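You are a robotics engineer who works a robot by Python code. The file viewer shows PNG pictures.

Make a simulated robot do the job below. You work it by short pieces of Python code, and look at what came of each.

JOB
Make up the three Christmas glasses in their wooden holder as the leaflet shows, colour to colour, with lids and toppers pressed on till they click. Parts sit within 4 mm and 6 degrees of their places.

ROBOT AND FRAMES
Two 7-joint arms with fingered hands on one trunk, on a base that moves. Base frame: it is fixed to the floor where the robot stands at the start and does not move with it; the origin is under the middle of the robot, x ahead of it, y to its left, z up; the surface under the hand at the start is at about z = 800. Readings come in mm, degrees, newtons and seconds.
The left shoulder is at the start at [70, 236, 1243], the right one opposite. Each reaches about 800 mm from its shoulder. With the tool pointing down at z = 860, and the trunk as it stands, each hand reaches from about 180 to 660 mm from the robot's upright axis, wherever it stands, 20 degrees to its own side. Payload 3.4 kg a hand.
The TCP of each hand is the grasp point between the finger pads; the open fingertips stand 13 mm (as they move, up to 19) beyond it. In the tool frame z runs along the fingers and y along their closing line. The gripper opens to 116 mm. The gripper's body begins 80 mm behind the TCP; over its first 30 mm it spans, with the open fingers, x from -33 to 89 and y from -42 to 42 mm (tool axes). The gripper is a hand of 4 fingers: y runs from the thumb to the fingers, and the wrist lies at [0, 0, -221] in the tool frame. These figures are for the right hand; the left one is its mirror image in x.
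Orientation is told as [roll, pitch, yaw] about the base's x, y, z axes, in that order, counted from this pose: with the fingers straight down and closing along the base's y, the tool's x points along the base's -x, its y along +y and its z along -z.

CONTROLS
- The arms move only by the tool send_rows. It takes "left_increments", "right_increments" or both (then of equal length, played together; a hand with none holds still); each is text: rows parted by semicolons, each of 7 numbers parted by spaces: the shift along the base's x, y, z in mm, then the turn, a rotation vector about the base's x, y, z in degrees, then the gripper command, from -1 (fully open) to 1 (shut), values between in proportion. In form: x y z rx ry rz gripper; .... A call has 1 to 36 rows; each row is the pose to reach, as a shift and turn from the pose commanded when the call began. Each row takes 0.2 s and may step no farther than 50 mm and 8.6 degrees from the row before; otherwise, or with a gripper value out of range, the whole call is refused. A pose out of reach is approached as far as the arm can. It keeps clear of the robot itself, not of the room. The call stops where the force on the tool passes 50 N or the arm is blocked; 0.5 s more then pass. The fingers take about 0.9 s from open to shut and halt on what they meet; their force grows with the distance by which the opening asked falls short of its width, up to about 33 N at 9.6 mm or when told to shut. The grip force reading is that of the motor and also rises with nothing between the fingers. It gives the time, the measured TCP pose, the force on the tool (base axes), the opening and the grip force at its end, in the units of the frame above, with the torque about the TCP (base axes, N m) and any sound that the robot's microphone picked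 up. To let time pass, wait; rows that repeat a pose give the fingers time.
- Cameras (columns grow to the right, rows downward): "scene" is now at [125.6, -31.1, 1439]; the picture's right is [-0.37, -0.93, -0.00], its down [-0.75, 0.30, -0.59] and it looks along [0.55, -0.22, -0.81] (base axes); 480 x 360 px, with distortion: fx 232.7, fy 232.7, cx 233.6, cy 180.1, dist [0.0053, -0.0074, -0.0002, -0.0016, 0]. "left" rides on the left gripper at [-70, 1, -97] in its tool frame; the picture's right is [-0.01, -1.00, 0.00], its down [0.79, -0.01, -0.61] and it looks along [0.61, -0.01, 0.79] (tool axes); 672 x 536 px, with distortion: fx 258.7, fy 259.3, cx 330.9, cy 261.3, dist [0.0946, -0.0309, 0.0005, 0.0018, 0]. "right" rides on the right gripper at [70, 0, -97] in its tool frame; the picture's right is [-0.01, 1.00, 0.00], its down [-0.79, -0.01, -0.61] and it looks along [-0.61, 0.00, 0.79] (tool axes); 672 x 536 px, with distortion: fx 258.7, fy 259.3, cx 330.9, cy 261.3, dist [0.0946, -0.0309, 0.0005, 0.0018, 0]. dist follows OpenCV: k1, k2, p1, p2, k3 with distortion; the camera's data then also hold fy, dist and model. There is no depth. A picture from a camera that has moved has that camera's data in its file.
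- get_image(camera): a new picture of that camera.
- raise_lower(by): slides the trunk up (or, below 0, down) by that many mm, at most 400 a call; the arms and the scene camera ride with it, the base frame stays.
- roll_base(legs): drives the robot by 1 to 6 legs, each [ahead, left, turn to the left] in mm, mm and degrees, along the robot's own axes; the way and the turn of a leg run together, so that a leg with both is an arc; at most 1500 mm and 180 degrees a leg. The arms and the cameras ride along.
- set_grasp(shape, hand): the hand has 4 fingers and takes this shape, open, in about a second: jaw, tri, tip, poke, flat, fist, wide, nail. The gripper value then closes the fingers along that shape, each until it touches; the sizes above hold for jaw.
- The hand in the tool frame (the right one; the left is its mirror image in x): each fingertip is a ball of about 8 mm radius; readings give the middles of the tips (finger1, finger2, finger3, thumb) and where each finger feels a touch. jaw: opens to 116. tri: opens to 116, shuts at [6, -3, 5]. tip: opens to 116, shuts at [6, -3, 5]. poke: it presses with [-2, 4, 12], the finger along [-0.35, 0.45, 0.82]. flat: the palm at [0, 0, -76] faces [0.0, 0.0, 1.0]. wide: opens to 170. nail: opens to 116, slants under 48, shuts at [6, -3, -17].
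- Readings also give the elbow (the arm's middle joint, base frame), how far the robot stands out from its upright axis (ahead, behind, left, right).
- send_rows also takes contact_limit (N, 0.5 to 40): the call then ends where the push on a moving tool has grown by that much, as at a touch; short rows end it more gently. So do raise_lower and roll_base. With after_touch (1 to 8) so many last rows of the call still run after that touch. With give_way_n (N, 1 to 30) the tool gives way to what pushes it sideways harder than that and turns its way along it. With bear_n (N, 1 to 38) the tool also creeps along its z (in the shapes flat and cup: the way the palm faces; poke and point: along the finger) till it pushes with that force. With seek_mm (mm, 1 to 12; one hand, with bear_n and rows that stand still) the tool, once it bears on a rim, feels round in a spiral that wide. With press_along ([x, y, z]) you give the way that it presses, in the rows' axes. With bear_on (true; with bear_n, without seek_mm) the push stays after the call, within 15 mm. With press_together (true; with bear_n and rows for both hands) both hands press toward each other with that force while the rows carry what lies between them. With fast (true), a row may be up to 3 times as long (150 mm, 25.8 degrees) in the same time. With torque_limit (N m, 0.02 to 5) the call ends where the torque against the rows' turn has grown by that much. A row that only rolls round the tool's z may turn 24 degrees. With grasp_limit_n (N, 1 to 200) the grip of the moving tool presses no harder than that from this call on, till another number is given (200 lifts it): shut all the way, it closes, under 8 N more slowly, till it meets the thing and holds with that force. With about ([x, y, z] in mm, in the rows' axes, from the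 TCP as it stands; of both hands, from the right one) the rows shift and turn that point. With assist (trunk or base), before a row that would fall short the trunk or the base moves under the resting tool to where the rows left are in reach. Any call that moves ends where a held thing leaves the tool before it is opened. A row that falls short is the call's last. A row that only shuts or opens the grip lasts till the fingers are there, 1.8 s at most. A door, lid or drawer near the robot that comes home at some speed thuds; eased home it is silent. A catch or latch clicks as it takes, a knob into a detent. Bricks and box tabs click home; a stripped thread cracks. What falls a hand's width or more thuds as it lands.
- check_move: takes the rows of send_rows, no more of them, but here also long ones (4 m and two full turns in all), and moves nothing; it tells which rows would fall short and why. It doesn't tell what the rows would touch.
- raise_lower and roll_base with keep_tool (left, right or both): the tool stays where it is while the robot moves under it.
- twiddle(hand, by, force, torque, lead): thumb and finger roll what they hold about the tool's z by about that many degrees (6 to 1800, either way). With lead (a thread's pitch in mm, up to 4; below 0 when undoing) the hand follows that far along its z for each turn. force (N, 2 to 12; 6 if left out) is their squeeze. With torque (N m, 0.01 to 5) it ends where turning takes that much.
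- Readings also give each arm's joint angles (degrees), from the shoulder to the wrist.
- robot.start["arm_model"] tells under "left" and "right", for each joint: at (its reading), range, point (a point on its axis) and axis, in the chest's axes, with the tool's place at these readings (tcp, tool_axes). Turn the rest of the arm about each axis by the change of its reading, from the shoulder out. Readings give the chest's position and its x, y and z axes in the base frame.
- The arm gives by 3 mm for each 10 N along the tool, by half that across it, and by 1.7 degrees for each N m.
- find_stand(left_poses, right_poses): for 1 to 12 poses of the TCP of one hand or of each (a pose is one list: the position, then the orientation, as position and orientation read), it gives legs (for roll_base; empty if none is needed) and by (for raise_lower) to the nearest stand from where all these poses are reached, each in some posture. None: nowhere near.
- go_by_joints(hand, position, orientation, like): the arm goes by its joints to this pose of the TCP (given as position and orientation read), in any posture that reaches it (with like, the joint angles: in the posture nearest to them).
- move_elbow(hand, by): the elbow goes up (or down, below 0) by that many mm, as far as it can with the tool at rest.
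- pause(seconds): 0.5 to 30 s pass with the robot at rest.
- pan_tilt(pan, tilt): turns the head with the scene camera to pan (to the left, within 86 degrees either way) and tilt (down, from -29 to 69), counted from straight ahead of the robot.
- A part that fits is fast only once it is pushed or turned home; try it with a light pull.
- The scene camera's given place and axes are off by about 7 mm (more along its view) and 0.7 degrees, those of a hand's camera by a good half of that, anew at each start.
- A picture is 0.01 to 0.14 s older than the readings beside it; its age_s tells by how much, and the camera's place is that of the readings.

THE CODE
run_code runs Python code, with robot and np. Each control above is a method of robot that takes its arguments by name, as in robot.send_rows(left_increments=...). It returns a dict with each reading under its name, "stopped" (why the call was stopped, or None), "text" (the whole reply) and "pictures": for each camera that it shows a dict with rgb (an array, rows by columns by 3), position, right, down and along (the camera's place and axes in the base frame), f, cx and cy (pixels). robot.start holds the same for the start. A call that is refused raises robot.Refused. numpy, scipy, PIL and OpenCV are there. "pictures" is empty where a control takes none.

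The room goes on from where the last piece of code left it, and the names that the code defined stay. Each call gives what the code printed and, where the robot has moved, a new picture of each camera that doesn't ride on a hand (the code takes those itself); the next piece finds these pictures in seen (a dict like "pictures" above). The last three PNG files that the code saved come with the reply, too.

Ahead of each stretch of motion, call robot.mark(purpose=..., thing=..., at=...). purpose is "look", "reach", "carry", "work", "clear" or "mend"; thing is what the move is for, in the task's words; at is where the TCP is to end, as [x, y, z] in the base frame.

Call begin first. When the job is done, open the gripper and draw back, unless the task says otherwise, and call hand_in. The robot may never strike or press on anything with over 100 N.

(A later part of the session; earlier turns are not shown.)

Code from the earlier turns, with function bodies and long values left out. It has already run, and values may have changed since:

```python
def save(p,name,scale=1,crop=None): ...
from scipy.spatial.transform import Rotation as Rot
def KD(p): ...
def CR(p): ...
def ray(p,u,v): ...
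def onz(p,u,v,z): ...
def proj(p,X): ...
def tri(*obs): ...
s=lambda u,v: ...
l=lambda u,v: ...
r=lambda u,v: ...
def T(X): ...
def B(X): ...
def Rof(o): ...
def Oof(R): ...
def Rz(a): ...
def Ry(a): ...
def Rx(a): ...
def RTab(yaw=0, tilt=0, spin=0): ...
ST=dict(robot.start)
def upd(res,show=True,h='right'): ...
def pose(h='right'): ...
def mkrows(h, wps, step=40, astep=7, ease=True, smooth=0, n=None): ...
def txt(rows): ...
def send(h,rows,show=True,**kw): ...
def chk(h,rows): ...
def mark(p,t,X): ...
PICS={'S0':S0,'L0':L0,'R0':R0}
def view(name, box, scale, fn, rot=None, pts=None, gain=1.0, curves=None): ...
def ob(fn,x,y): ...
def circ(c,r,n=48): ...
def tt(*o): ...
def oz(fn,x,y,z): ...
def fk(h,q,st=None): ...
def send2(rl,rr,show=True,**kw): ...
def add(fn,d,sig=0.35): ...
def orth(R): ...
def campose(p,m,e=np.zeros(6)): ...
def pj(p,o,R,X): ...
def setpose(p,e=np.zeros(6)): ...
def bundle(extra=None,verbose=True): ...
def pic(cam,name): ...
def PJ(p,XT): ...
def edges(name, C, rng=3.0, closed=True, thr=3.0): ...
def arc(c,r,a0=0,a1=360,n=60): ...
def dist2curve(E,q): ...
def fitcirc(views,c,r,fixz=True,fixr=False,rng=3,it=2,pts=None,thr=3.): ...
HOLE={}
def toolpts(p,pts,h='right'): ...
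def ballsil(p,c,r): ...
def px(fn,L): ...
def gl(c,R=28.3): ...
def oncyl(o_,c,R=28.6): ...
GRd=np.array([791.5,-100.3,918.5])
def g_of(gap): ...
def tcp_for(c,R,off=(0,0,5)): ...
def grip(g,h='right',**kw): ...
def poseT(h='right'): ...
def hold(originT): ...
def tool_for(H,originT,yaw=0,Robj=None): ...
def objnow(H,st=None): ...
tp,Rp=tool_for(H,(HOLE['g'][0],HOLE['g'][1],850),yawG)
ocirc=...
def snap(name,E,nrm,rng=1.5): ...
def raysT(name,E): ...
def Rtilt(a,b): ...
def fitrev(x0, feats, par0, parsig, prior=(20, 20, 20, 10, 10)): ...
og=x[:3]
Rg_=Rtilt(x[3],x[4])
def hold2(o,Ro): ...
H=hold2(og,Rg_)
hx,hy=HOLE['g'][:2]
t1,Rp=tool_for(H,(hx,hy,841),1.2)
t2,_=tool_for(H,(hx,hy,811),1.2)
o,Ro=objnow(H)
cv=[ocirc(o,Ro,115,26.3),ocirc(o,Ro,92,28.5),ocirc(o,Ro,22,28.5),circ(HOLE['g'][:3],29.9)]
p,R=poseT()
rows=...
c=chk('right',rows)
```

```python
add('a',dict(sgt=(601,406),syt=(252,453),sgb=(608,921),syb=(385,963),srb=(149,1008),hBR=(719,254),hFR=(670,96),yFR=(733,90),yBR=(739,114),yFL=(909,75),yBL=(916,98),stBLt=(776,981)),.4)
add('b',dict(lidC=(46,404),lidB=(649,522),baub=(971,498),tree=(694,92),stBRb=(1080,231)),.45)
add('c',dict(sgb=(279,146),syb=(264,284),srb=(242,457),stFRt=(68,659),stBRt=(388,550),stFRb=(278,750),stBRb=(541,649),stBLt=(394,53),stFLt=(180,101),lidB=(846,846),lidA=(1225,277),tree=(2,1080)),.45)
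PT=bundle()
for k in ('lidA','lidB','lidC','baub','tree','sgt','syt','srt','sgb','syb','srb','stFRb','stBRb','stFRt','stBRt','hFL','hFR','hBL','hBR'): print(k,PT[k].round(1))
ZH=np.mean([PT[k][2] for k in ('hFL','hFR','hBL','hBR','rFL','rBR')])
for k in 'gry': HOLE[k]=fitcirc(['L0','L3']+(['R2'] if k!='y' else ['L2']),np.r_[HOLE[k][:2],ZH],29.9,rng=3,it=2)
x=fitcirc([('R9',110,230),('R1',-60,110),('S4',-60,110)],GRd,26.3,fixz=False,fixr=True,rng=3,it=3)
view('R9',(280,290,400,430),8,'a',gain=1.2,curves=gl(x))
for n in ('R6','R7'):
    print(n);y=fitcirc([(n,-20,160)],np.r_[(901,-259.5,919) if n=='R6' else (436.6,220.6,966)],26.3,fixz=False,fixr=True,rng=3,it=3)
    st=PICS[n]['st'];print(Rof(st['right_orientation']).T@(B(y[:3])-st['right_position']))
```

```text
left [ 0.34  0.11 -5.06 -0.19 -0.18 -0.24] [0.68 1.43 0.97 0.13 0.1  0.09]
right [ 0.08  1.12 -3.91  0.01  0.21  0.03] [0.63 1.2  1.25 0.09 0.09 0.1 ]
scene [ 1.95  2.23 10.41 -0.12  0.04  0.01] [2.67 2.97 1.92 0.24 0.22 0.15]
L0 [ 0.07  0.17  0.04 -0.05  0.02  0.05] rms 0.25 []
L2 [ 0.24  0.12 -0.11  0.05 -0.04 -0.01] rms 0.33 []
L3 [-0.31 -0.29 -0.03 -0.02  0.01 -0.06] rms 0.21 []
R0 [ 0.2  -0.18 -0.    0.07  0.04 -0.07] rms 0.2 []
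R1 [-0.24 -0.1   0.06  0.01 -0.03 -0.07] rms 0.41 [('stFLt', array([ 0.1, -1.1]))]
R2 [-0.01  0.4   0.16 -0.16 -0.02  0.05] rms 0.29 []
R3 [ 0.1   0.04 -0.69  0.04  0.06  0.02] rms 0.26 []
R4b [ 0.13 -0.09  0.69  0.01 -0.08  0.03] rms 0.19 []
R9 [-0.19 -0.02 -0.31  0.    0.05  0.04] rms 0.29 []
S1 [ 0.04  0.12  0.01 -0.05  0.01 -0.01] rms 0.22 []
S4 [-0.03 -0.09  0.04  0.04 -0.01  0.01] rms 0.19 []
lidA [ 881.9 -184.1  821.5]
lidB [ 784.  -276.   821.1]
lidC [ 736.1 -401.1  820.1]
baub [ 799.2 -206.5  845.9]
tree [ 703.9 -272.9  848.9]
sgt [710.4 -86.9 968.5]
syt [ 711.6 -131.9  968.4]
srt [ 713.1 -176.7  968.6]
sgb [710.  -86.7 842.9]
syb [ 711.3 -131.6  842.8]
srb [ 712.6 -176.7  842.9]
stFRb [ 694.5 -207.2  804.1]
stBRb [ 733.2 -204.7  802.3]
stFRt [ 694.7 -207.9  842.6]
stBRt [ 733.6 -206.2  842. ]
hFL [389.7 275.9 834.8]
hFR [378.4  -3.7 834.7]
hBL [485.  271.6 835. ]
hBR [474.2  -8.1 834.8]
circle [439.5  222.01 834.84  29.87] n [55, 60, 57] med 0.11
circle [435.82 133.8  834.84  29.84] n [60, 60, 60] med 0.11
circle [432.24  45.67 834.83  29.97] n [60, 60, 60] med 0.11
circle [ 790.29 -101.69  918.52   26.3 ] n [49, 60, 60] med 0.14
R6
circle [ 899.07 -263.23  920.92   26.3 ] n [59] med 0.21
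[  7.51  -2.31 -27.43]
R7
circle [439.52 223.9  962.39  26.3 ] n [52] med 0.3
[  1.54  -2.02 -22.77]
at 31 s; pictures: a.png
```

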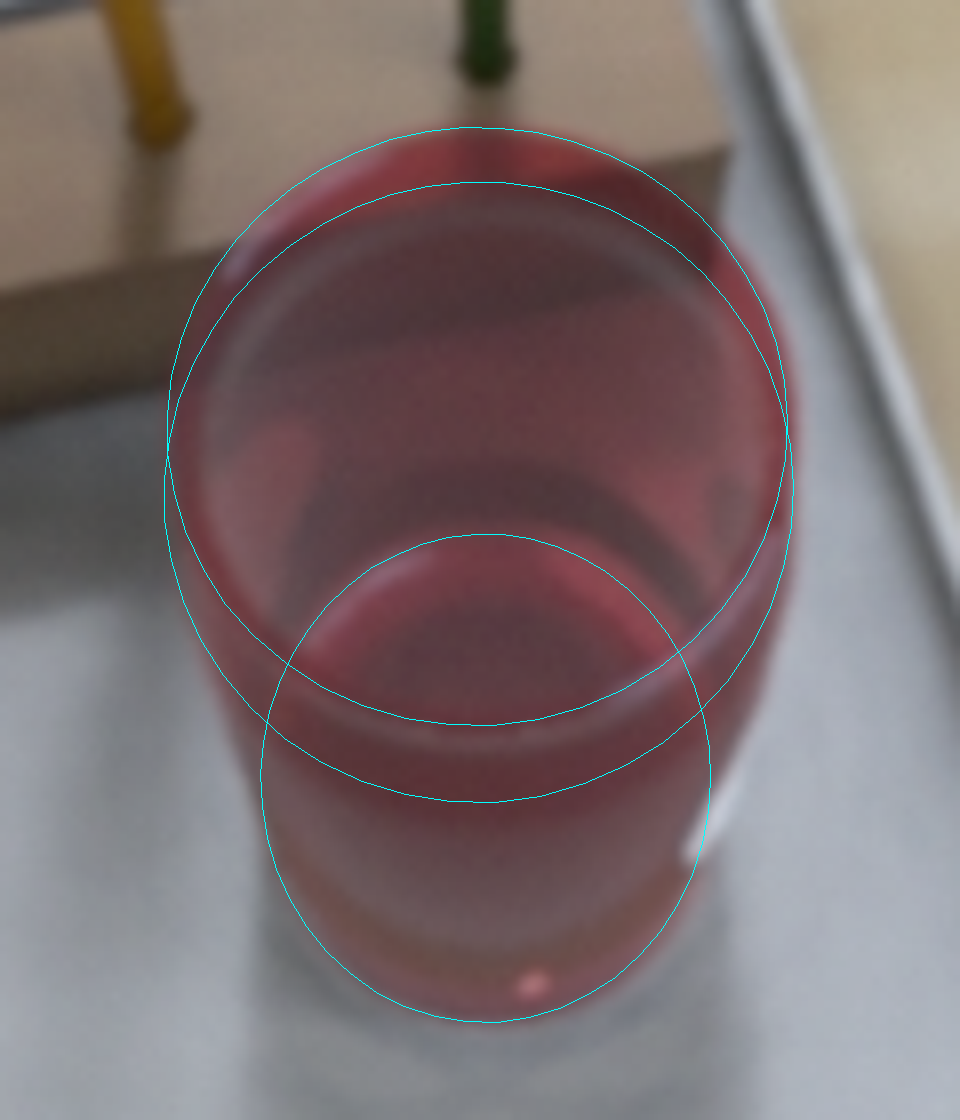

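```python
GRd=np.array([790.7,-101.3,918.5])
def go(wps,h='right',check=True,show=True,mk=None,sk=None,**kw):
    rows=mkrows(h,wps,**kw)
    if check:
        c=robot.check_move(**{h+'_increments':txt(rows)})
        if not c['text'].startswith('every'): print(c['text']);raise RuntimeError('not in reach')
    if mk: mark(mk[0],mk[1],wps[-1][0])
    return send(h,rows,show=show,**(sk or {}))
def intool(X,st=None):
    st=st or ST;return Rof(st['right_orientation']).T@(B(X)-st['right_position'])
go([((GRd[0],GRd[1],893),RTab(170),g_of(78))],step=26,mk=('reach','red glass'))
R10=pic('right','R10');x=fitcirc([('R10',80,260)],GRd,26.7,fixz=True,fixr=True,rng=4,it=3);d=intool(x[:3]);print(d)
view('R10',(130,130,550,480),3,'a',gain=1.2,curves=gl(x))
if np.hypot(*d[:2])<1.5:
    grip(1,grasp_limit_n=12);print(ST['right_fingertips'])
    R11=pic('right','R11');view('R11',(130,130,550,480),3,'b',gain=1.2,curves=gl(x))
```

```text
t 32.8 stopped: None
  right T [ 792.  -102.3  893.7] ori [0.1, 0.1, 148.4] F [0.3, 0.1, 0.1] Tq [0.0, -0.01, 0.02] gap 79.9 grip 0.0
  joints [70.6, 104.4, -100.7, 76.2, -77.4, 62.6, -29.1] elbowT [ 594. -294. 1252.]
   right joints allow a turn about the tool's z of : [200.0, -140.0]
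circle [ 790.13 -102.66  918.5    26.7 ] n [59] med 0.11
[ -1.74   0.77 -24.8 ]
at 33 s; pictures: scene, a.png
```

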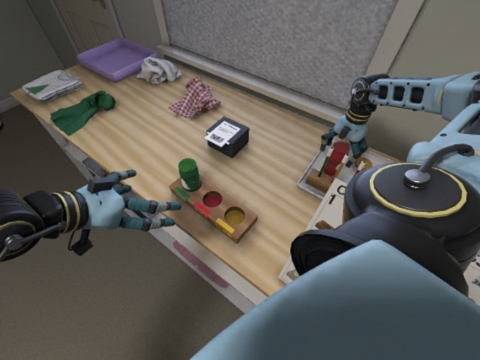

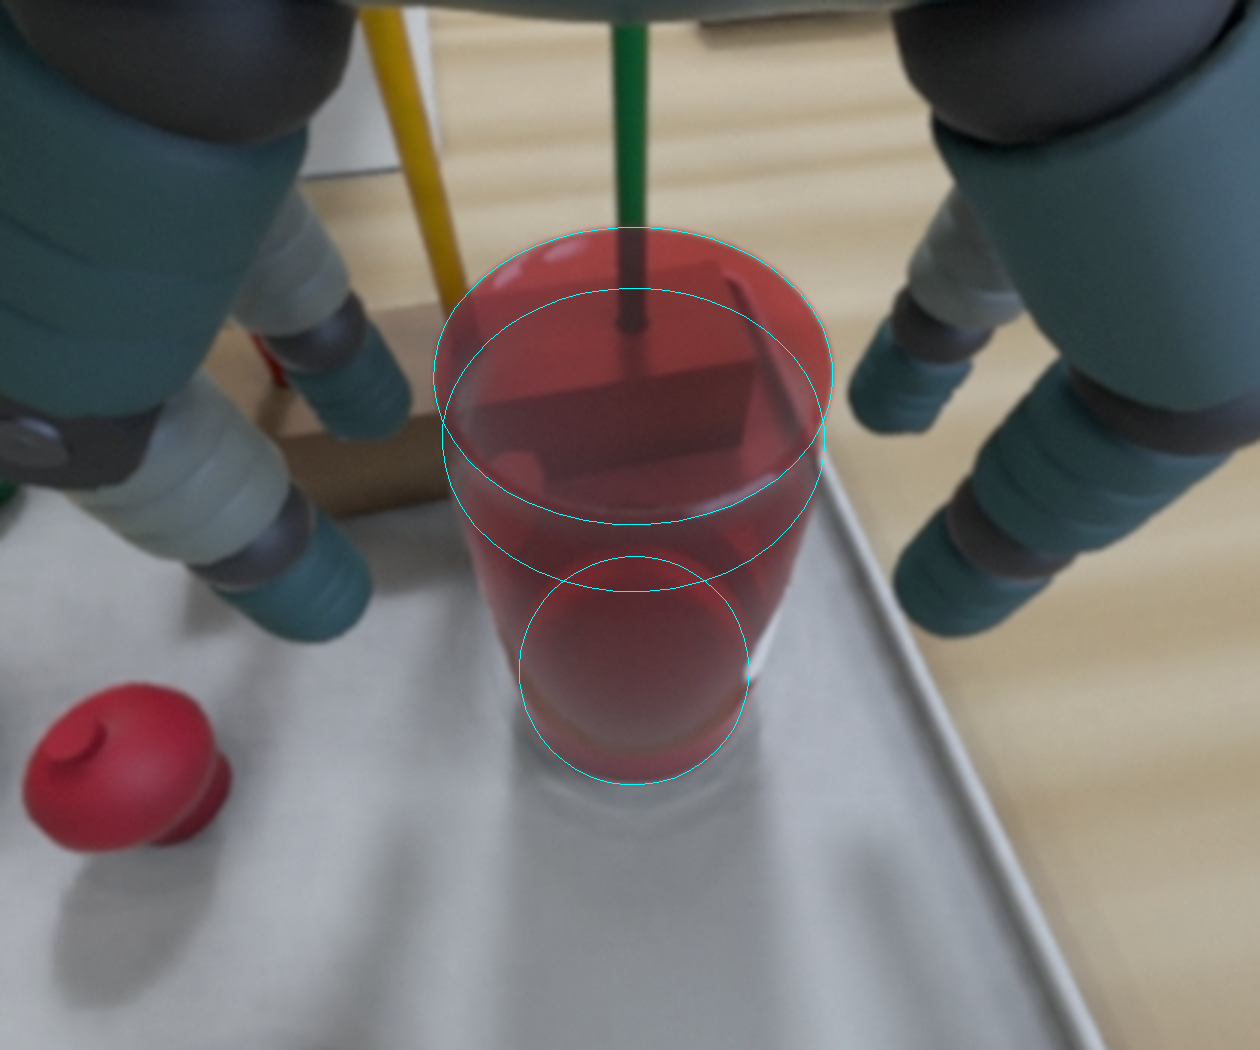

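```python
print('decal edge',oncyl(ob('a',748,672),x))
sh=B((-1.3,0,0))
mark('reach','red glass',(790.5,-102.3,893.5))
send('right',np.array([[sh[0],sh[1],0,0,0,0,1]]),grasp_limit_n=12);print(ST['right_fingertips'])
def touchcentre():
    t=np.array(ST['right_fingertips']);A=np.c_[2*t[:,:2],np.ones(4)];s_=np.linalg.lstsq(A,(t[:,:2]**2).sum(1),rcond=None)[0];return s_[:2],np.sqrt(s_[2]+s_[0]**2+s_[1]**2)
print(touchcentre())
R11=pic('right','R11');x=fitcirc([('R11',80,260)],x[:3],26.7,fixz=True,fixr=True,rng=3,it=3);print(intool(x[:3]))
assert len(ST['right_touch'])==4 and 35<ST['right_finger_gap']<50
p,R=poseT();H=hold((x[0],x[1],803.5))
tp,Rp=tool_for(H,(HOLE['r'][0],HOLE['r'][1],848),-76)
go([(p+[0,0,25],None),(p+[5,10,150],None),((740,-20,1085),None),((490,110,1075),Rp),(tp+[4,-2,90],None),(tp,None)],step=42,smooth=.9,mk=('carry','red glass'))
R12=pic('right','R12');L8=pic('left','L8')
o,Ro=objnow(H);print(o,Rot.from_matrix(Ro).as_euler('xyz',degrees=True),touchcentre())
cv=[ocirc(o,Ro,115,26.7),ocirc(o,Ro,92,28.5),ocirc(o,Ro,2,27.5),circ(HOLE['r'][:3],29.9)]
view('L8',(250,300,450,500),5.5,'a',rot=True,gain=1.2,curves=cv)
view('R12',(220,180,480,440),4,'b',gain=1.2,curves=cv)
```

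```text
decal edge (np.float64(38.2), np.float64(850.9))
t 33.5 stopped: None
  right T [ 789.6 -100.6  893.9] ori [0.1, 0.1, 148.4] F [0.5, 0.2, -0.5] Tq [0.02, -0.01, -0.03] gap 65.3 grip 0.0
  joints [70.5, 104.6, -100.6, 76.9, -77.7, 62.4, -28.6] elbowT [ 594. -296. 1252.]
   right joints allow a turn about the tool's z of : [200.0, -140.0]
[[19.0, 41.1, 4.9], [-19.2, 40.9, 5.1], [-19.6, -38.4, 5.2], [18.6, -40.0, 4.6]]
(array([0.64, 0.89]), np.float64(44.43059117969108))
circle [ 790.75 -102.    918.5    26.7 ] n [57] med 0.12
[  1.46   1.16 -24.6 ]
Traceback (most recent call last):
  File "code30", line 10, in <module>
    assert len(ST['right_touch'])==4 and 35<ST['right_finger_gap']<50
           ^^^^^^^^^^^^^^^^^^^^^^^^^^^^^^^^^^^^^^^^^^^^^^^^^^^^^^^^^^
AssertionError
at 34 s; pictures: scene
```

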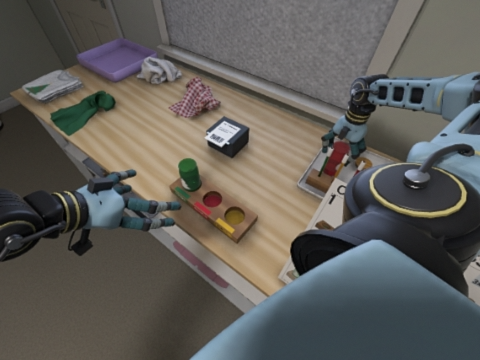

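```python
_upd=upd
def upd(res,show=True,h='right'):
    for k in ('right_touch','left_touch','right_mean force','sound'): ST.pop(k,None)
    return _upd(res,show,h)
grip(1,grasp_limit_n=12);print(ST['right_fingertips'],touchcentre())
R11=pic('right','R11');x=fitcirc([('R11',80,260)],x[:3],26.7,fixz=True,fixr=True,rng=3,it=3);print(intool(x[:3]))
assert len(ST['right_touch'])==4 and 35<ST['right_finger_gap']<50
p,R=poseT();H=hold((x[0],x[1],803.5))
tp,Rp=tool_for(H,(HOLE['r'][0],HOLE['r'][1],848),-77)
go([(p+[0,0,25],None),(p+[5,10,150],None),((740,-20,1085),None),((490,110,1075),Rp),(tp+[4,-2,90],None),(tp,None)],step=42,smooth=.9,mk=('carry','red glass'))
R12=pic('right','R12');L8=pic('left','L8')
o,Ro=objnow(H);print(o,Rot.from_matrix(Ro).as_euler('xyz',degrees=True),touchcentre())
cv=[ocirc(o,Ro,115,26.7),ocirc(o,Ro,92,28.5),ocirc(o,Ro,2,27.5),circ(HOLE['r'][:3],29.9)]
view('L8',(250,300,450,500),5.5,'a',rot=True,gain=1.2,curves=cv)
view('R12',(220,180,480,440),4,'b',gain=1.2,curves=cv)
```

```text
t 35.0 stopped: None
  right T [ 789.7 -100.6  893.8] ori [0.1, 0.1, 148.4] F [0.6, 0.1, 0.1] Tq [-0.04, 0.04, 0.0] gap 36.6 grip 8.2
  joints [70.5, 104.6, -100.6, 76.8, -77.7, 62.4, -28.6] elbowT [ 594. -296. 1252.]
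   left_mean force : [-0.08, -0.05, 0.02]
   right_mean force : [0.23, 0.24, 0.01]
   right_touch : [[15.2, 24.5, 4.8], [-15.5, 22.1, 4.9], [-14.8, -21.5, 4.9], [16.6, -21.1, 5.5]]
   right joints allow a turn about the tool's z of : [200.0, -140.0]
[[19.1, 27.8, 5.4], [-18.8, 26.5, 4.5], [-18.3, -25.0, 5.8], [19.0, -25.8, 5.1]] (array([0.98, 0.99]), np.float64(32.32165140304658))
circle [ 790.17 -102.81  918.5    26.7 ] n [52] med 0.14
[  0.94   2.11 -24.69]
t 40.0 stopped: None
  right T [437.4 135.2 938.8] ori [-0.2, -0.1, 71.5] F [0.5, -0.7, -1.3] Tq [0.0, 0.03, 0.0] gap 36.9 grip 12.0
  joints [68.6, 67.3, -80.2, 110.4, -101.5, 83.5, 122.6] elbowT [ 587. -131. 1201.]
   right_touch : [[15.3, 22.8, 5.3], [-15.7, 20.8, 4.2], [-14.7, -20.1, 4.1], [16.2, -21.0, 4.0]]
   right joints allow a turn about the tool's z of : [50.0, -290.0]
[435.85 134.56 848.49] [  0.33   0.14 -76.9 ] (array([0.9 , 1.12]), np.float64(32.03624604613814))
at 40 s; pictures: scene, a.png, b.png
```

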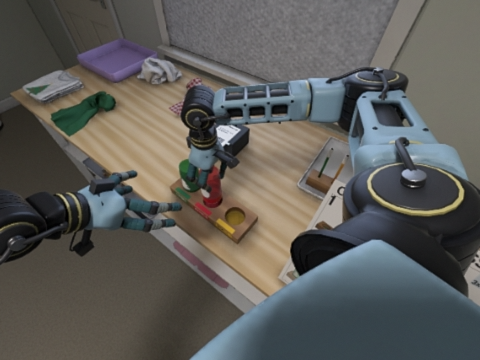

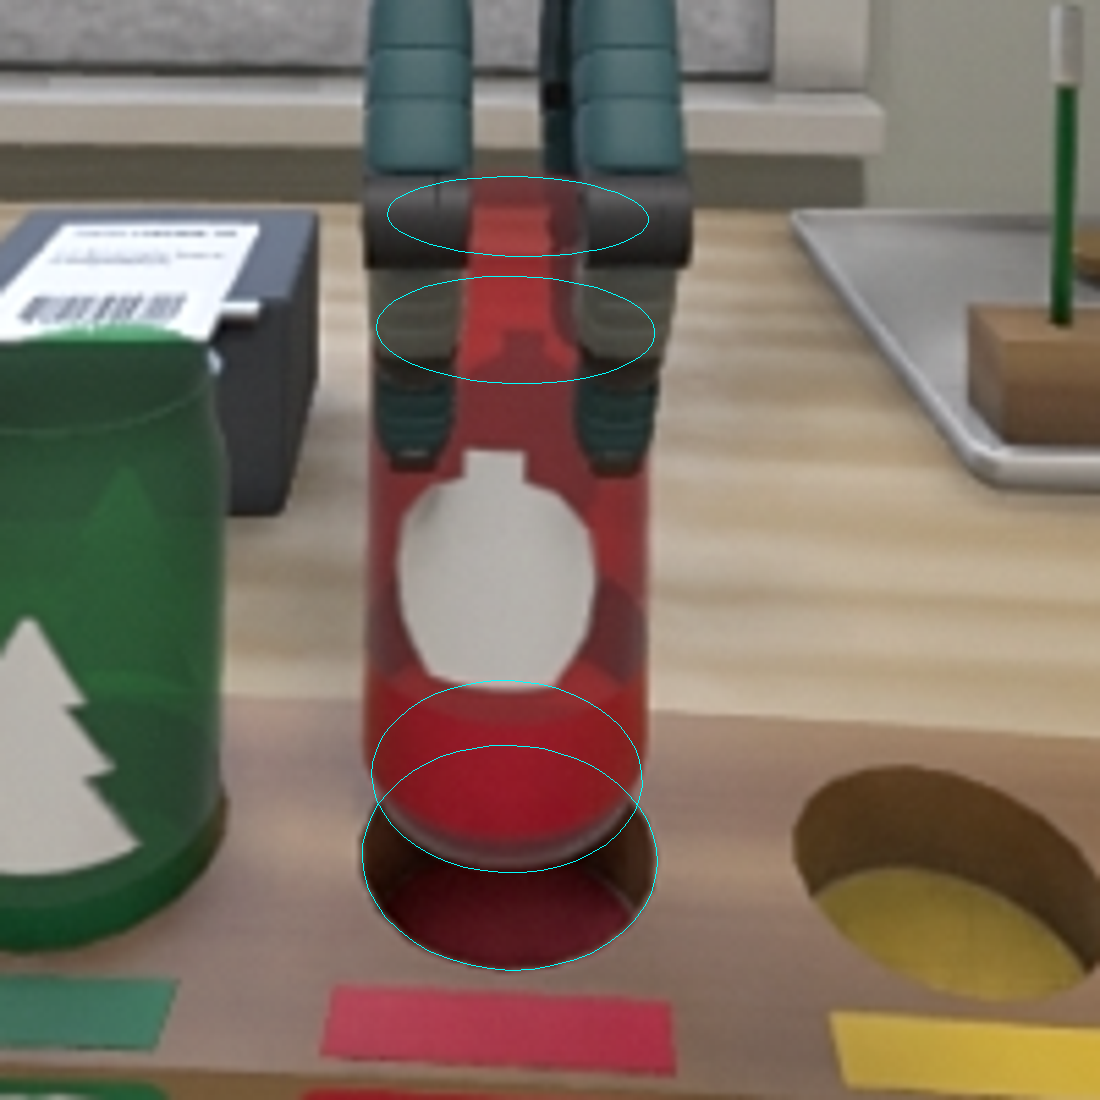

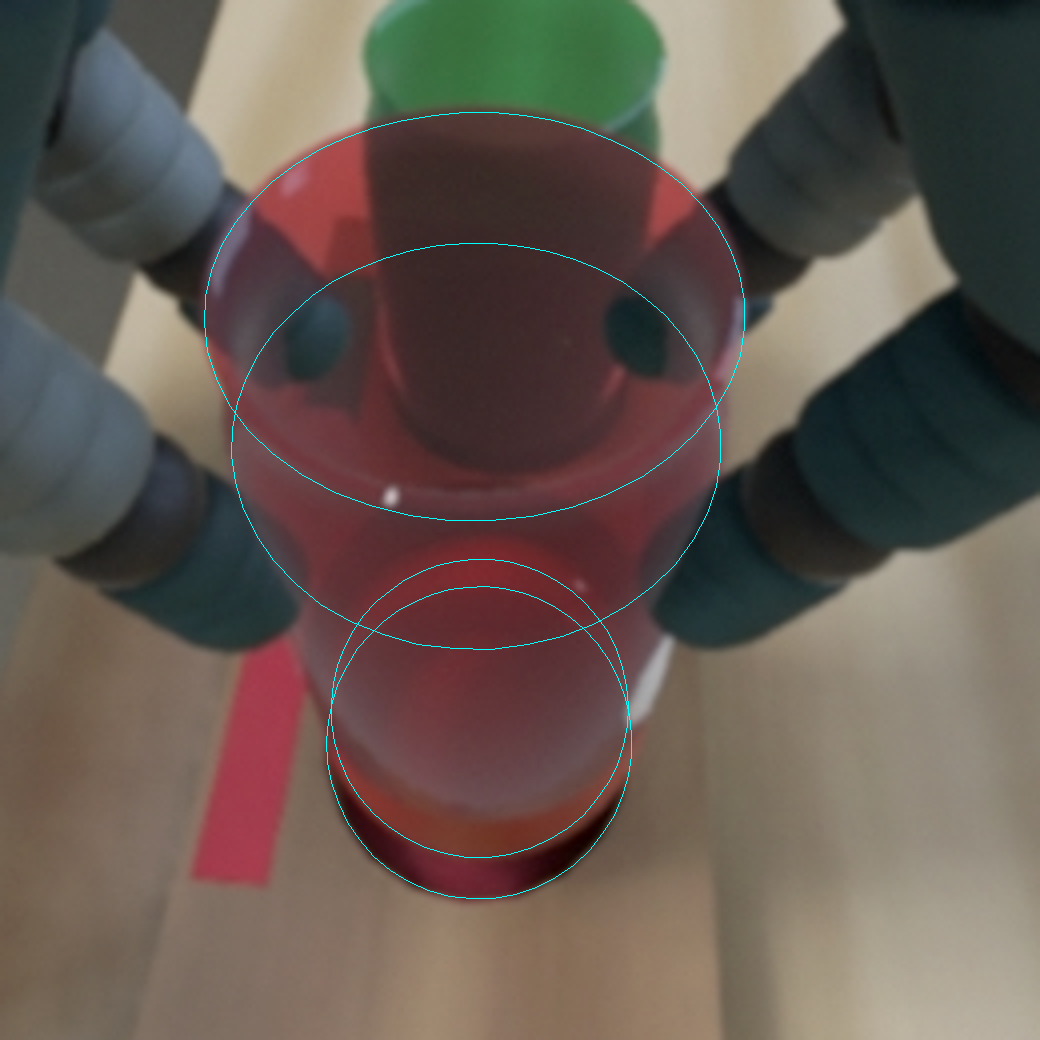

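```python
a1=oncyl(ob('a',464,452),o);a2=oncyl(ob('a',524,452),o);print(a1,a2)
dy=177.8-(a1[0]+a2[0])/2;print(dy)
hx,hy=HOLE['r'][:2]
t1,Rp=tool_for(H,(hx-.3,hy,841),-76.9+dy);t2,_=tool_for(H,(hx-.3,hy,810.5),-76.9+dy)
go([(t1,Rp),(t2,None)],step=5,astep=1.5,ease=False,mk=('carry','red glass'),sk=dict(contact_limit=5))
o,Ro=objnow(H);print(o)
assert o[2]<815.5
p,R=poseT()
mark('clear','red glass',p+[0,0,70])
grip(g_of(70),show=False)
GY=np.array([864.6,-398,918.5])
Ry_=RTab(-18,2.5,18+58)
go([(p+[0,0,60],None,None),((510,60,1040),None,g_of(84)),((720,-150,1050),None),((840,-370,1020),Ry_),((GY[0]-3,GY[1]+1,985),None)],step=42,smooth=.8,mk=('reach','yellow glass'))
R13=pic('right','R13');L9=pic('left','L9')
x=fitcirc([('R13',-40,160)],GY,26.7,fixz=True,fixr=True,rng=4,it=3)
view('R13',None,2,'a',gain=1.2,curves=gl(x))
view('L9',(170,290,620,500),3,'b',rot=True,gain=1.2,curves=gl(x))
```

```text
(np.float64(160.8), np.float64(926.8)) (np.float64(183.5), np.float64(927.6))
5.650000000000006
t 42.6 stopped: None
  right T [437.9 133.5 903.9] ori [0.1, 0.0, 77.0] F [0.5, -0.7, 3.5] Tq [-0.01, 0.01, 0.02] gap 36.9 grip 11.6
  joints [65.0, 66.0, -82.0, 107.7, -104.3, 78.9, 116.4] elbowT [ 583. -129. 1190.]
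   right_touch : [[14.5, 23.7, 4.2], [-15.7, 21.0, 4.4], [-15.4, -21.4, 4.0], [16.6, -22.2, 4.1]]
   right joints allow a turn about the tool's z of : [50.0, -290.0]
[435.95 132.44 813.6 ]
t 49.5 stopped: None
  right T [ 861.7 -394.2  979.9] ori [-2.2, -0.2, 36.9] F [0.1, 0.9, 0.2] Tq [0.01, 0.0, 0.0] gap 83.1 grip 0.2
  joints [87.3, 125.1, -102.0, 48.0, -80.4, 78.5, 36.1] elbowT [ 550. -385. 1246.]
   right joints allow a turn about the tool's z of : [140.0, -200.0]
circle [ 864.5  -399.09  918.5    26.7 ] n [60] med 0.08
at 49 s; pictures: scene, a.png, b.png
```

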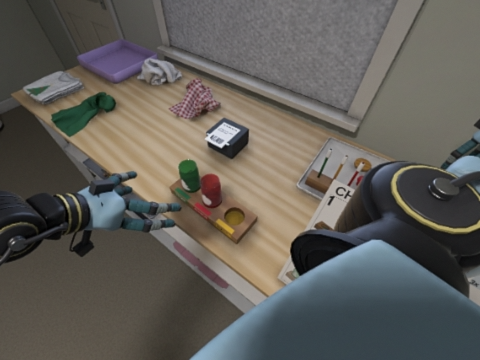

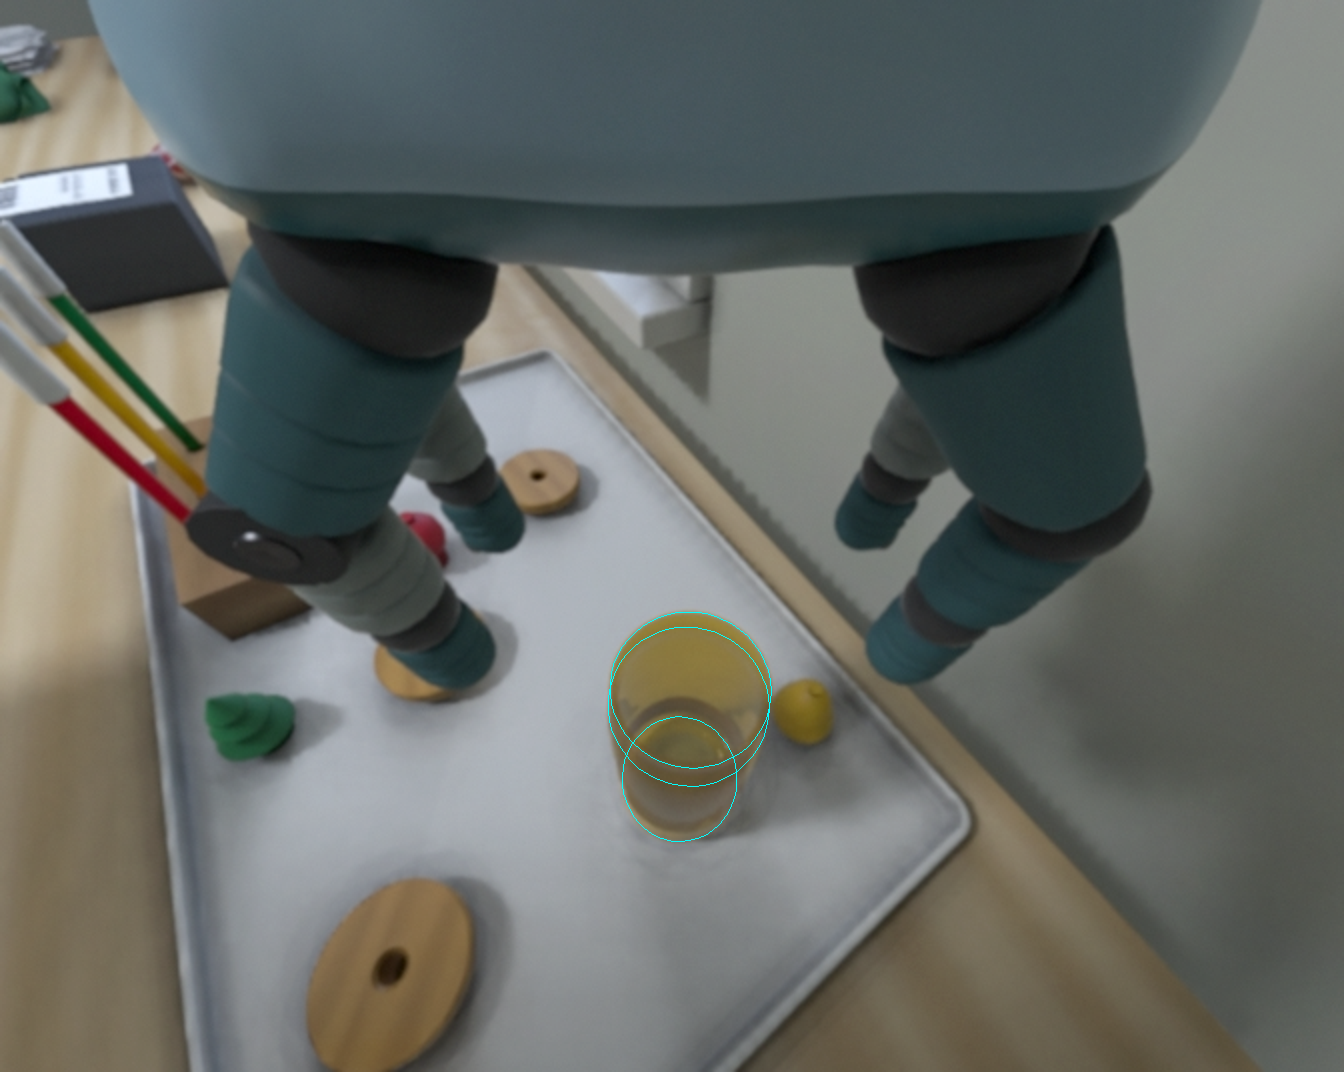

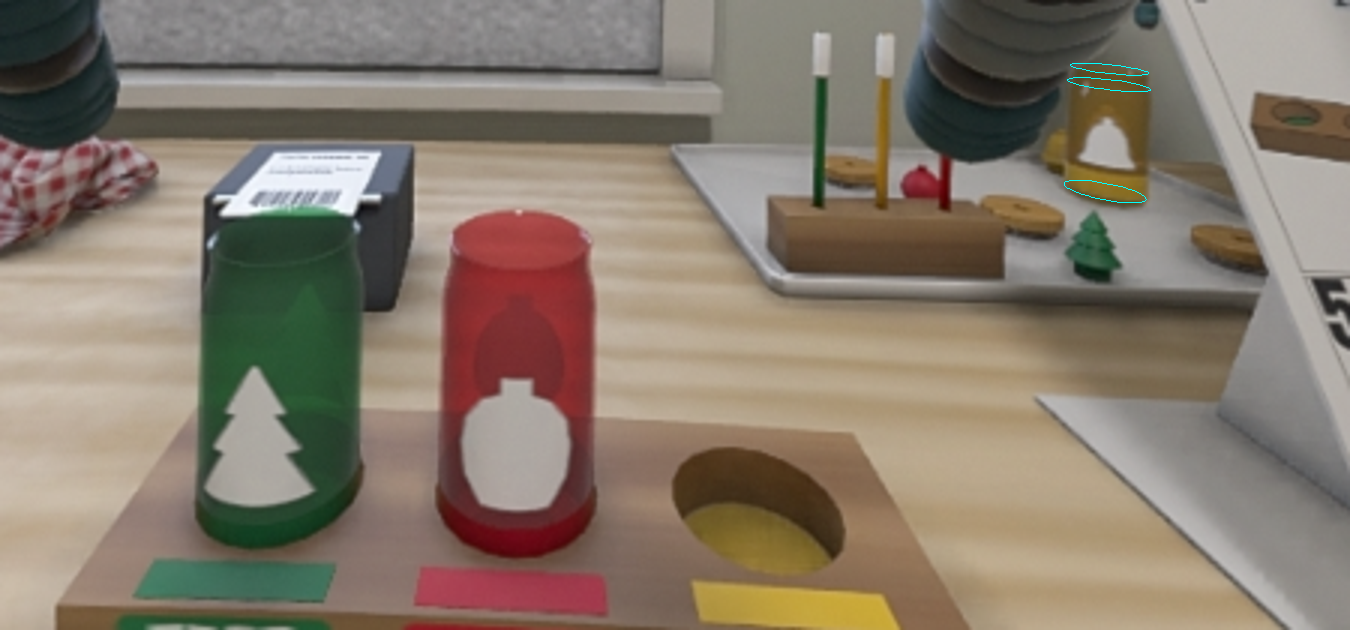

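```python
GY=np.array([864.6,-399,918.5])
tg=tcp_for((GY[0],GY[1],889),Ry_)
go([(tg,Ry_,g_of(76))],step=26,mk=('reach','yellow glass'))
R14=pic('right','R14');x=fitcirc([('R14',-30,150)],GY,26.7,fixz=True,fixr=True,rng=4,it=3);d=intool((x[0],x[1],889));print(tg,d,ST['chest position'])
view('R14',(130,130,550,480),3,'a',gain=1.2,curves=gl(x))
```

```text
t 51.6 stopped: None
  right T [ 866.4 -402.8  894. ] ori [-2.4, -0.6, 36.4] F [-0.3, -1.1, -0.4] Tq [0.02, 0.02, -0.01] gap 76.5 grip 0.1
  joints [105.5, 119.3, -123.4, 33.8, -78.1, 70.3, 29.5] elbowT [ 560. -356. 1200.]
   right joints allow a turn about the tool's z of : [140.0, -200.0]
circle [ 864.96 -397.23  918.5    26.7 ] n [57] med 0.2
[ 864.39 -398.93  894.  ] [-3.92  4.43  4.86] [-10.7, -272.5, 1246.1]
at 52 s; pictures: scene, a.png
```

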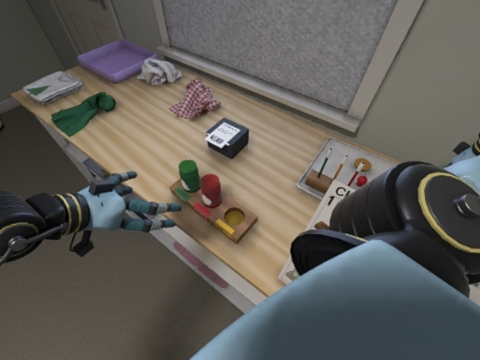

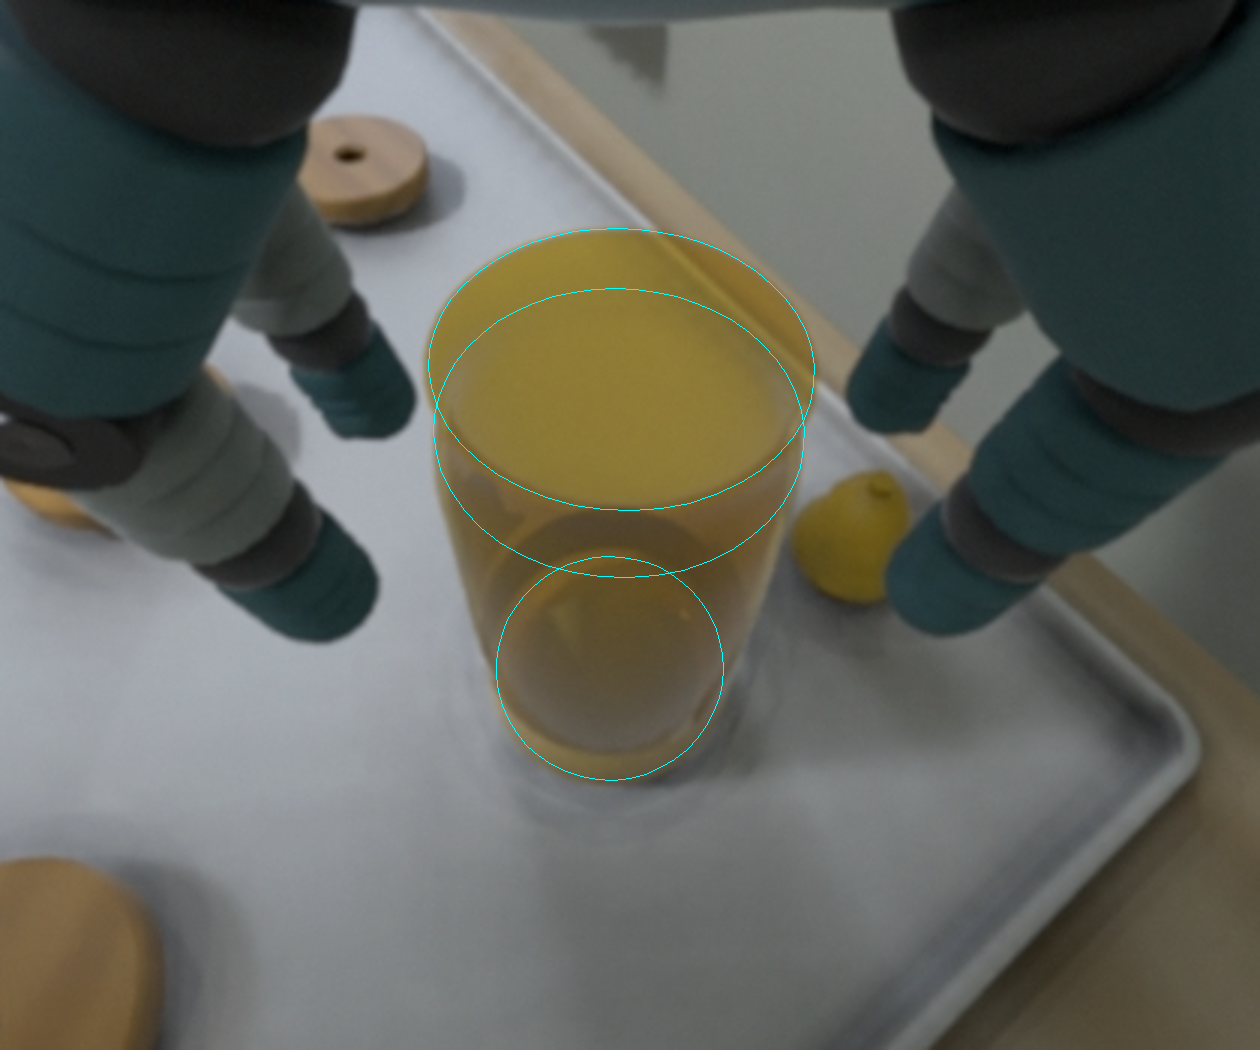

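```python
sh=Rof(ST['right_orientation'])@np.array([d[0]*.85,d[1]*.85,0])
mark('reach','yellow glass',tg)
send('right',np.array([np.r_[sh,0,0,0,g_of(68)],np.r_[sh,0,0,0,1]]),grasp_limit_n=12);print(ST['right_fingertips'],touchcentre())
R15=pic('right','R15');x=fitcirc([('R15',-30,150)],x[:3],26.7,fixz=True,fixr=True,rng=3,it=3);print(intool((x[0],x[1],889)))
assert len(ST['right_touch'])==4 and 33<ST['right_finger_gap']<50
p,R=poseT();H=hold((x[0],x[1],803.5))
tp,Rp=tool_for(H,(HOLE['y'][0],HOLE['y'][1],848),35)
go([(p+[0,0,25],None),(p+[-20,15,150],None),((770,-240,1095),None),((660,-70,1100),None),((490,30,1075),Rp),(tp+[4,-2,90],None),(tp,None)],step=42,smooth=.9,mk=('carry','yellow glass'))
R16=pic('right','R16');L10=pic('left','L10')
o,Ro=objnow(H);print(o,Rot.from_matrix(Ro).as_euler('xyz',degrees=True),touchcentre())
cv=[ocirc(o,Ro,115,26.7),ocirc(o,Ro,92,28.5),ocirc(o,Ro,2,27.5),circ(HOLE['y'][:3],29.9)]
view('L10',(320,300,520,500),5.5,'a',rot=True,gain=1.2,curves=cv)
view('R16',(220,180,480,440),4,'b',gain=1.2,curves=cv)
```

```text
t 53.7 stopped: None
  right T [ 863.5 -398.1  894.9] ori [-2.2, -0.6, 36.3] F [0.2, 0.1, 0.6] Tq [-0.01, 0.02, -0.01] gap 38.2 grip 8.2
  joints [104.2, 120.0, -122.6, 36.3, -78.2, 70.0, 31.2] elbowT [ 562. -360. 1204.]
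   right_touch : [[16.2, 22.6, 4.9], [-16.3, 21.4, 5.1], [-14.2, -21.8, 4.6], [16.4, -22.2, 3.6]]
   right joints allow a turn about the tool's z of : [140.0, -200.0]
[[18.3, 28.0, 4.6], [-18.2, 25.7, 5.2], [-19.8, -25.4, 3.9], [19.2, -25.9, 3.9]] (array([0.82, 0.17]), np.float64(32.36550713749502))
circle [ 862.52 -396.28  918.5    26.7 ] n [52] med 0.15
[-0.94  2.    5.84]
t 59.3 stopped: None
  right T [433.   47.3 942.2] ori [-2.5, -0.9, 71.3] F [-0.1, -0.1, -0.6] Tq [0.07, -0.03, -0.02] gap 36.8 grip 11.7
  joints [47.1, 82.2, -63.0, 132.1, -107.2, 82.9, 129.6] elbowT [ 602. -198. 1213.]
   right_touch : [[15.2, 22.4, 5.6], [-16.1, 21.6, 5.3], [-14.5, -22.3, 4.2], [16.4, -19.6, 3.1]]
   right joints allow a turn about the tool's z of : [40.0, -300.0]
[431.65  48.67 850.8 ] [ 0.09 -0.41 35.  ] (array([1.07, 0.32]), np.float64(32.119049008146185))
at 59 s; pictures: scene, a.png, b.png
```

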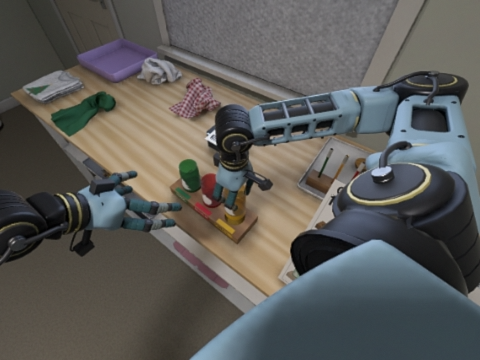

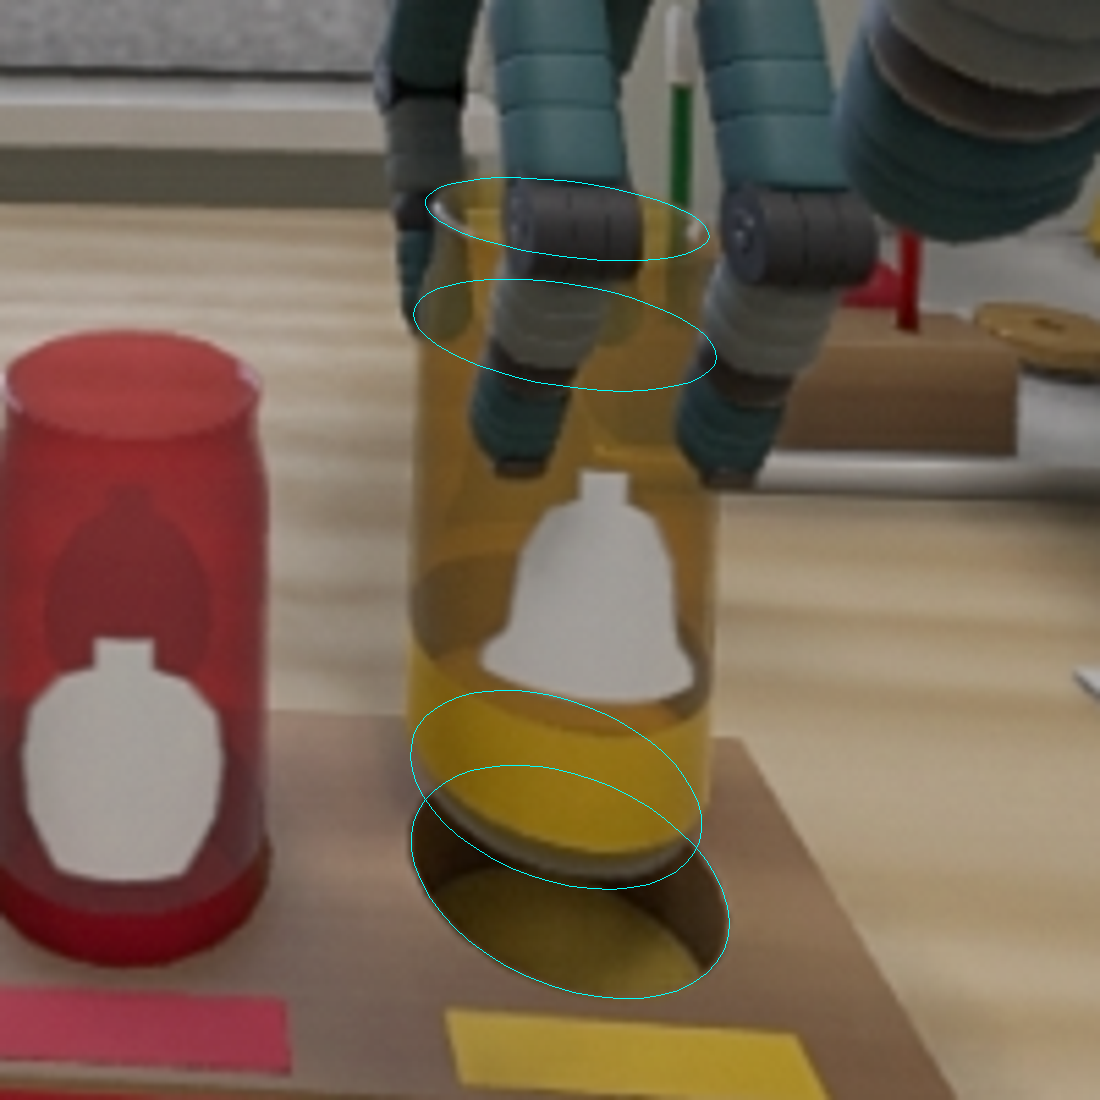

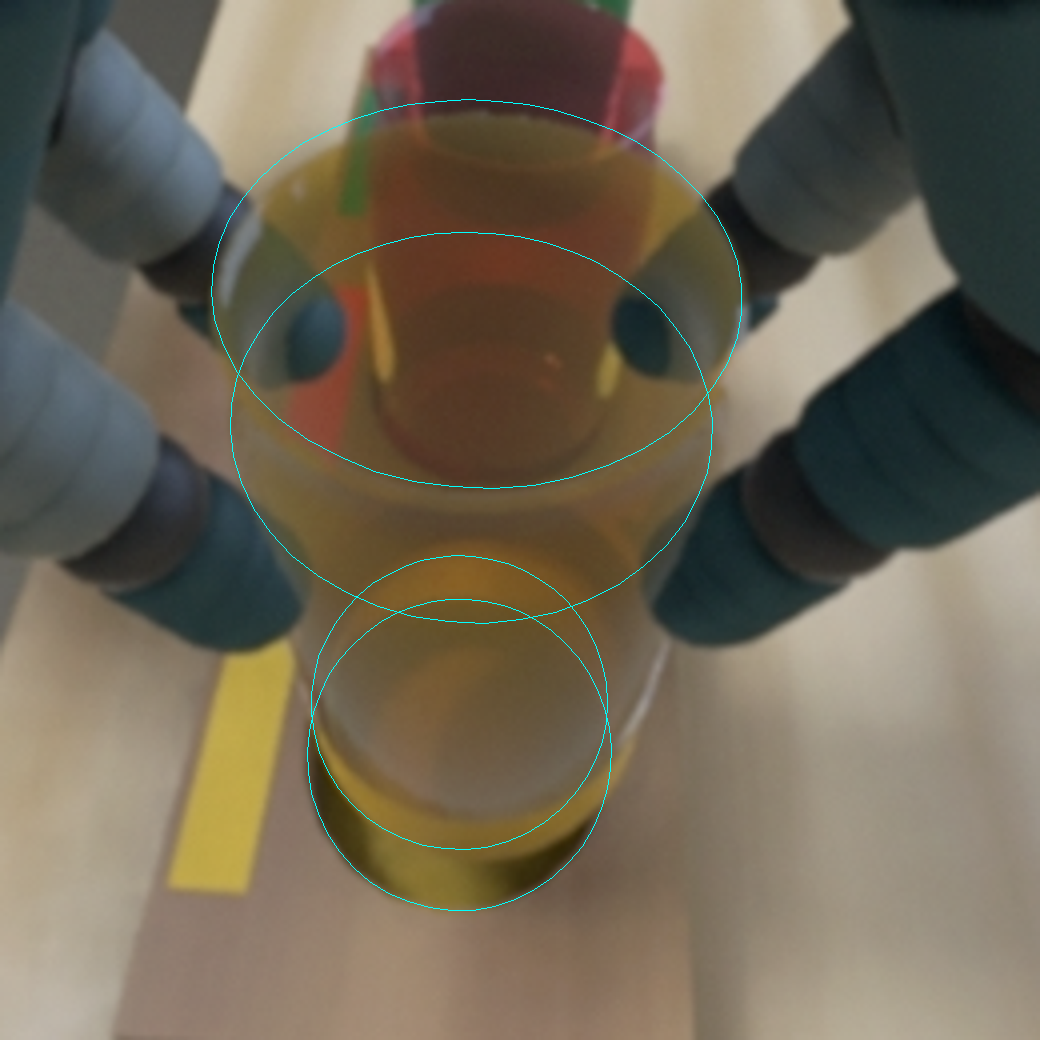

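```python
feats=[('s',px('a',[(416,380),(413,480),(409,600),(405,700),(719,520),(716,600),(712,700),(709,780)]),lambda q:q[0]),
('c',px('a',[(470,838),(530,868),(590,881),(650,873)]),lambda q:(2,q[0]-1)),
('c',px('b',[(213,330),(235,240),(290,170),(370,126),(480,112),(590,127),(680,172),(745,300)]),lambda q:(q[2],q[1])),
('c',px('b',[(400,835),(480,854),(560,838)]),lambda q:(4,q[0])),
('s',px('b',[(300,650),(315,725),(670,650),(650,715),(622,785)]),lambda q:q[0])]
x=fitrev(np.r_[o,0,0],feats,[28.5,26.6,115],[.3,.3,1])
og=x[:3];Rg_=Rtilt(x[3],x[4])
a1=oncyl(ob('a',581,473),og+Rg_[:,2]*78);a2=oncyl(ob('a',628,474),og+Rg_[:,2]*78);dy=177.8-(a1[0]+a2[0])/2;print(a1,a2,dy)
H=hold2(og,Rg_)
hx,hy=HOLE['y'][:2]
t1,Rp=tool_for(H,(hx,hy,842),dy);t2,_=tool_for(H,(hx,hy,810.5),dy)
go([(t1,Rp),(t2,None)],step=5,astep=1.5,ease=False,mk=('carry','yellow glass'),sk=dict(contact_limit=5))
o,Ro=objnow(H);print(o)
L11=pic('left','L11');view('L11',(320,320,520,500),5.5,'a',rot=True,gain=1.2)
```

```text
fit [436.17  48.64 850.34   1.64  -2.42  28.97  26.38 116.02] sd [0.23 0.32 0.33 0.38 0.14 0.18 0.21 0.57] rms 0.62
(np.float64(168.0), np.float64(926.6)) (np.float64(184.6), np.float64(927.0)) 1.5
t 61.9 stopped: stopped in row 9 (right hand): the force on the tool changed by as much as was asked; the commanded pose now lies on the row's line, as far along as the tool got
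  right T [433.5  46.2 904.7] ori [0.0, 0.7, 73.0] F [-1.0, -0.2, -0.1] Tq [-0.03, 0.04, -0.01] gap 36.8 grip 12.1
  joints [43.6, 79.9, -65.4, 127.3, -108.8, 78.4, 125.7] elbowT [ 600. -197. 1200.]
   right_touch : [[14.8, 23.2, 5.1], [-16.2, 20.7, 4.6], [-14.8, -22.4, 4.0], [16.3, -20.8, 3.8]]
   right joints allow a turn about the tool's z of : [40.0, -290.0]
   stopped in row 9 (right hand) : the force on the tool changed by as much as was asked; the commanded pose now lies on the row's line, as far along as the tool got
[432.86  44.79 812.79]
at 62 s; pictures: scene, a.png
```

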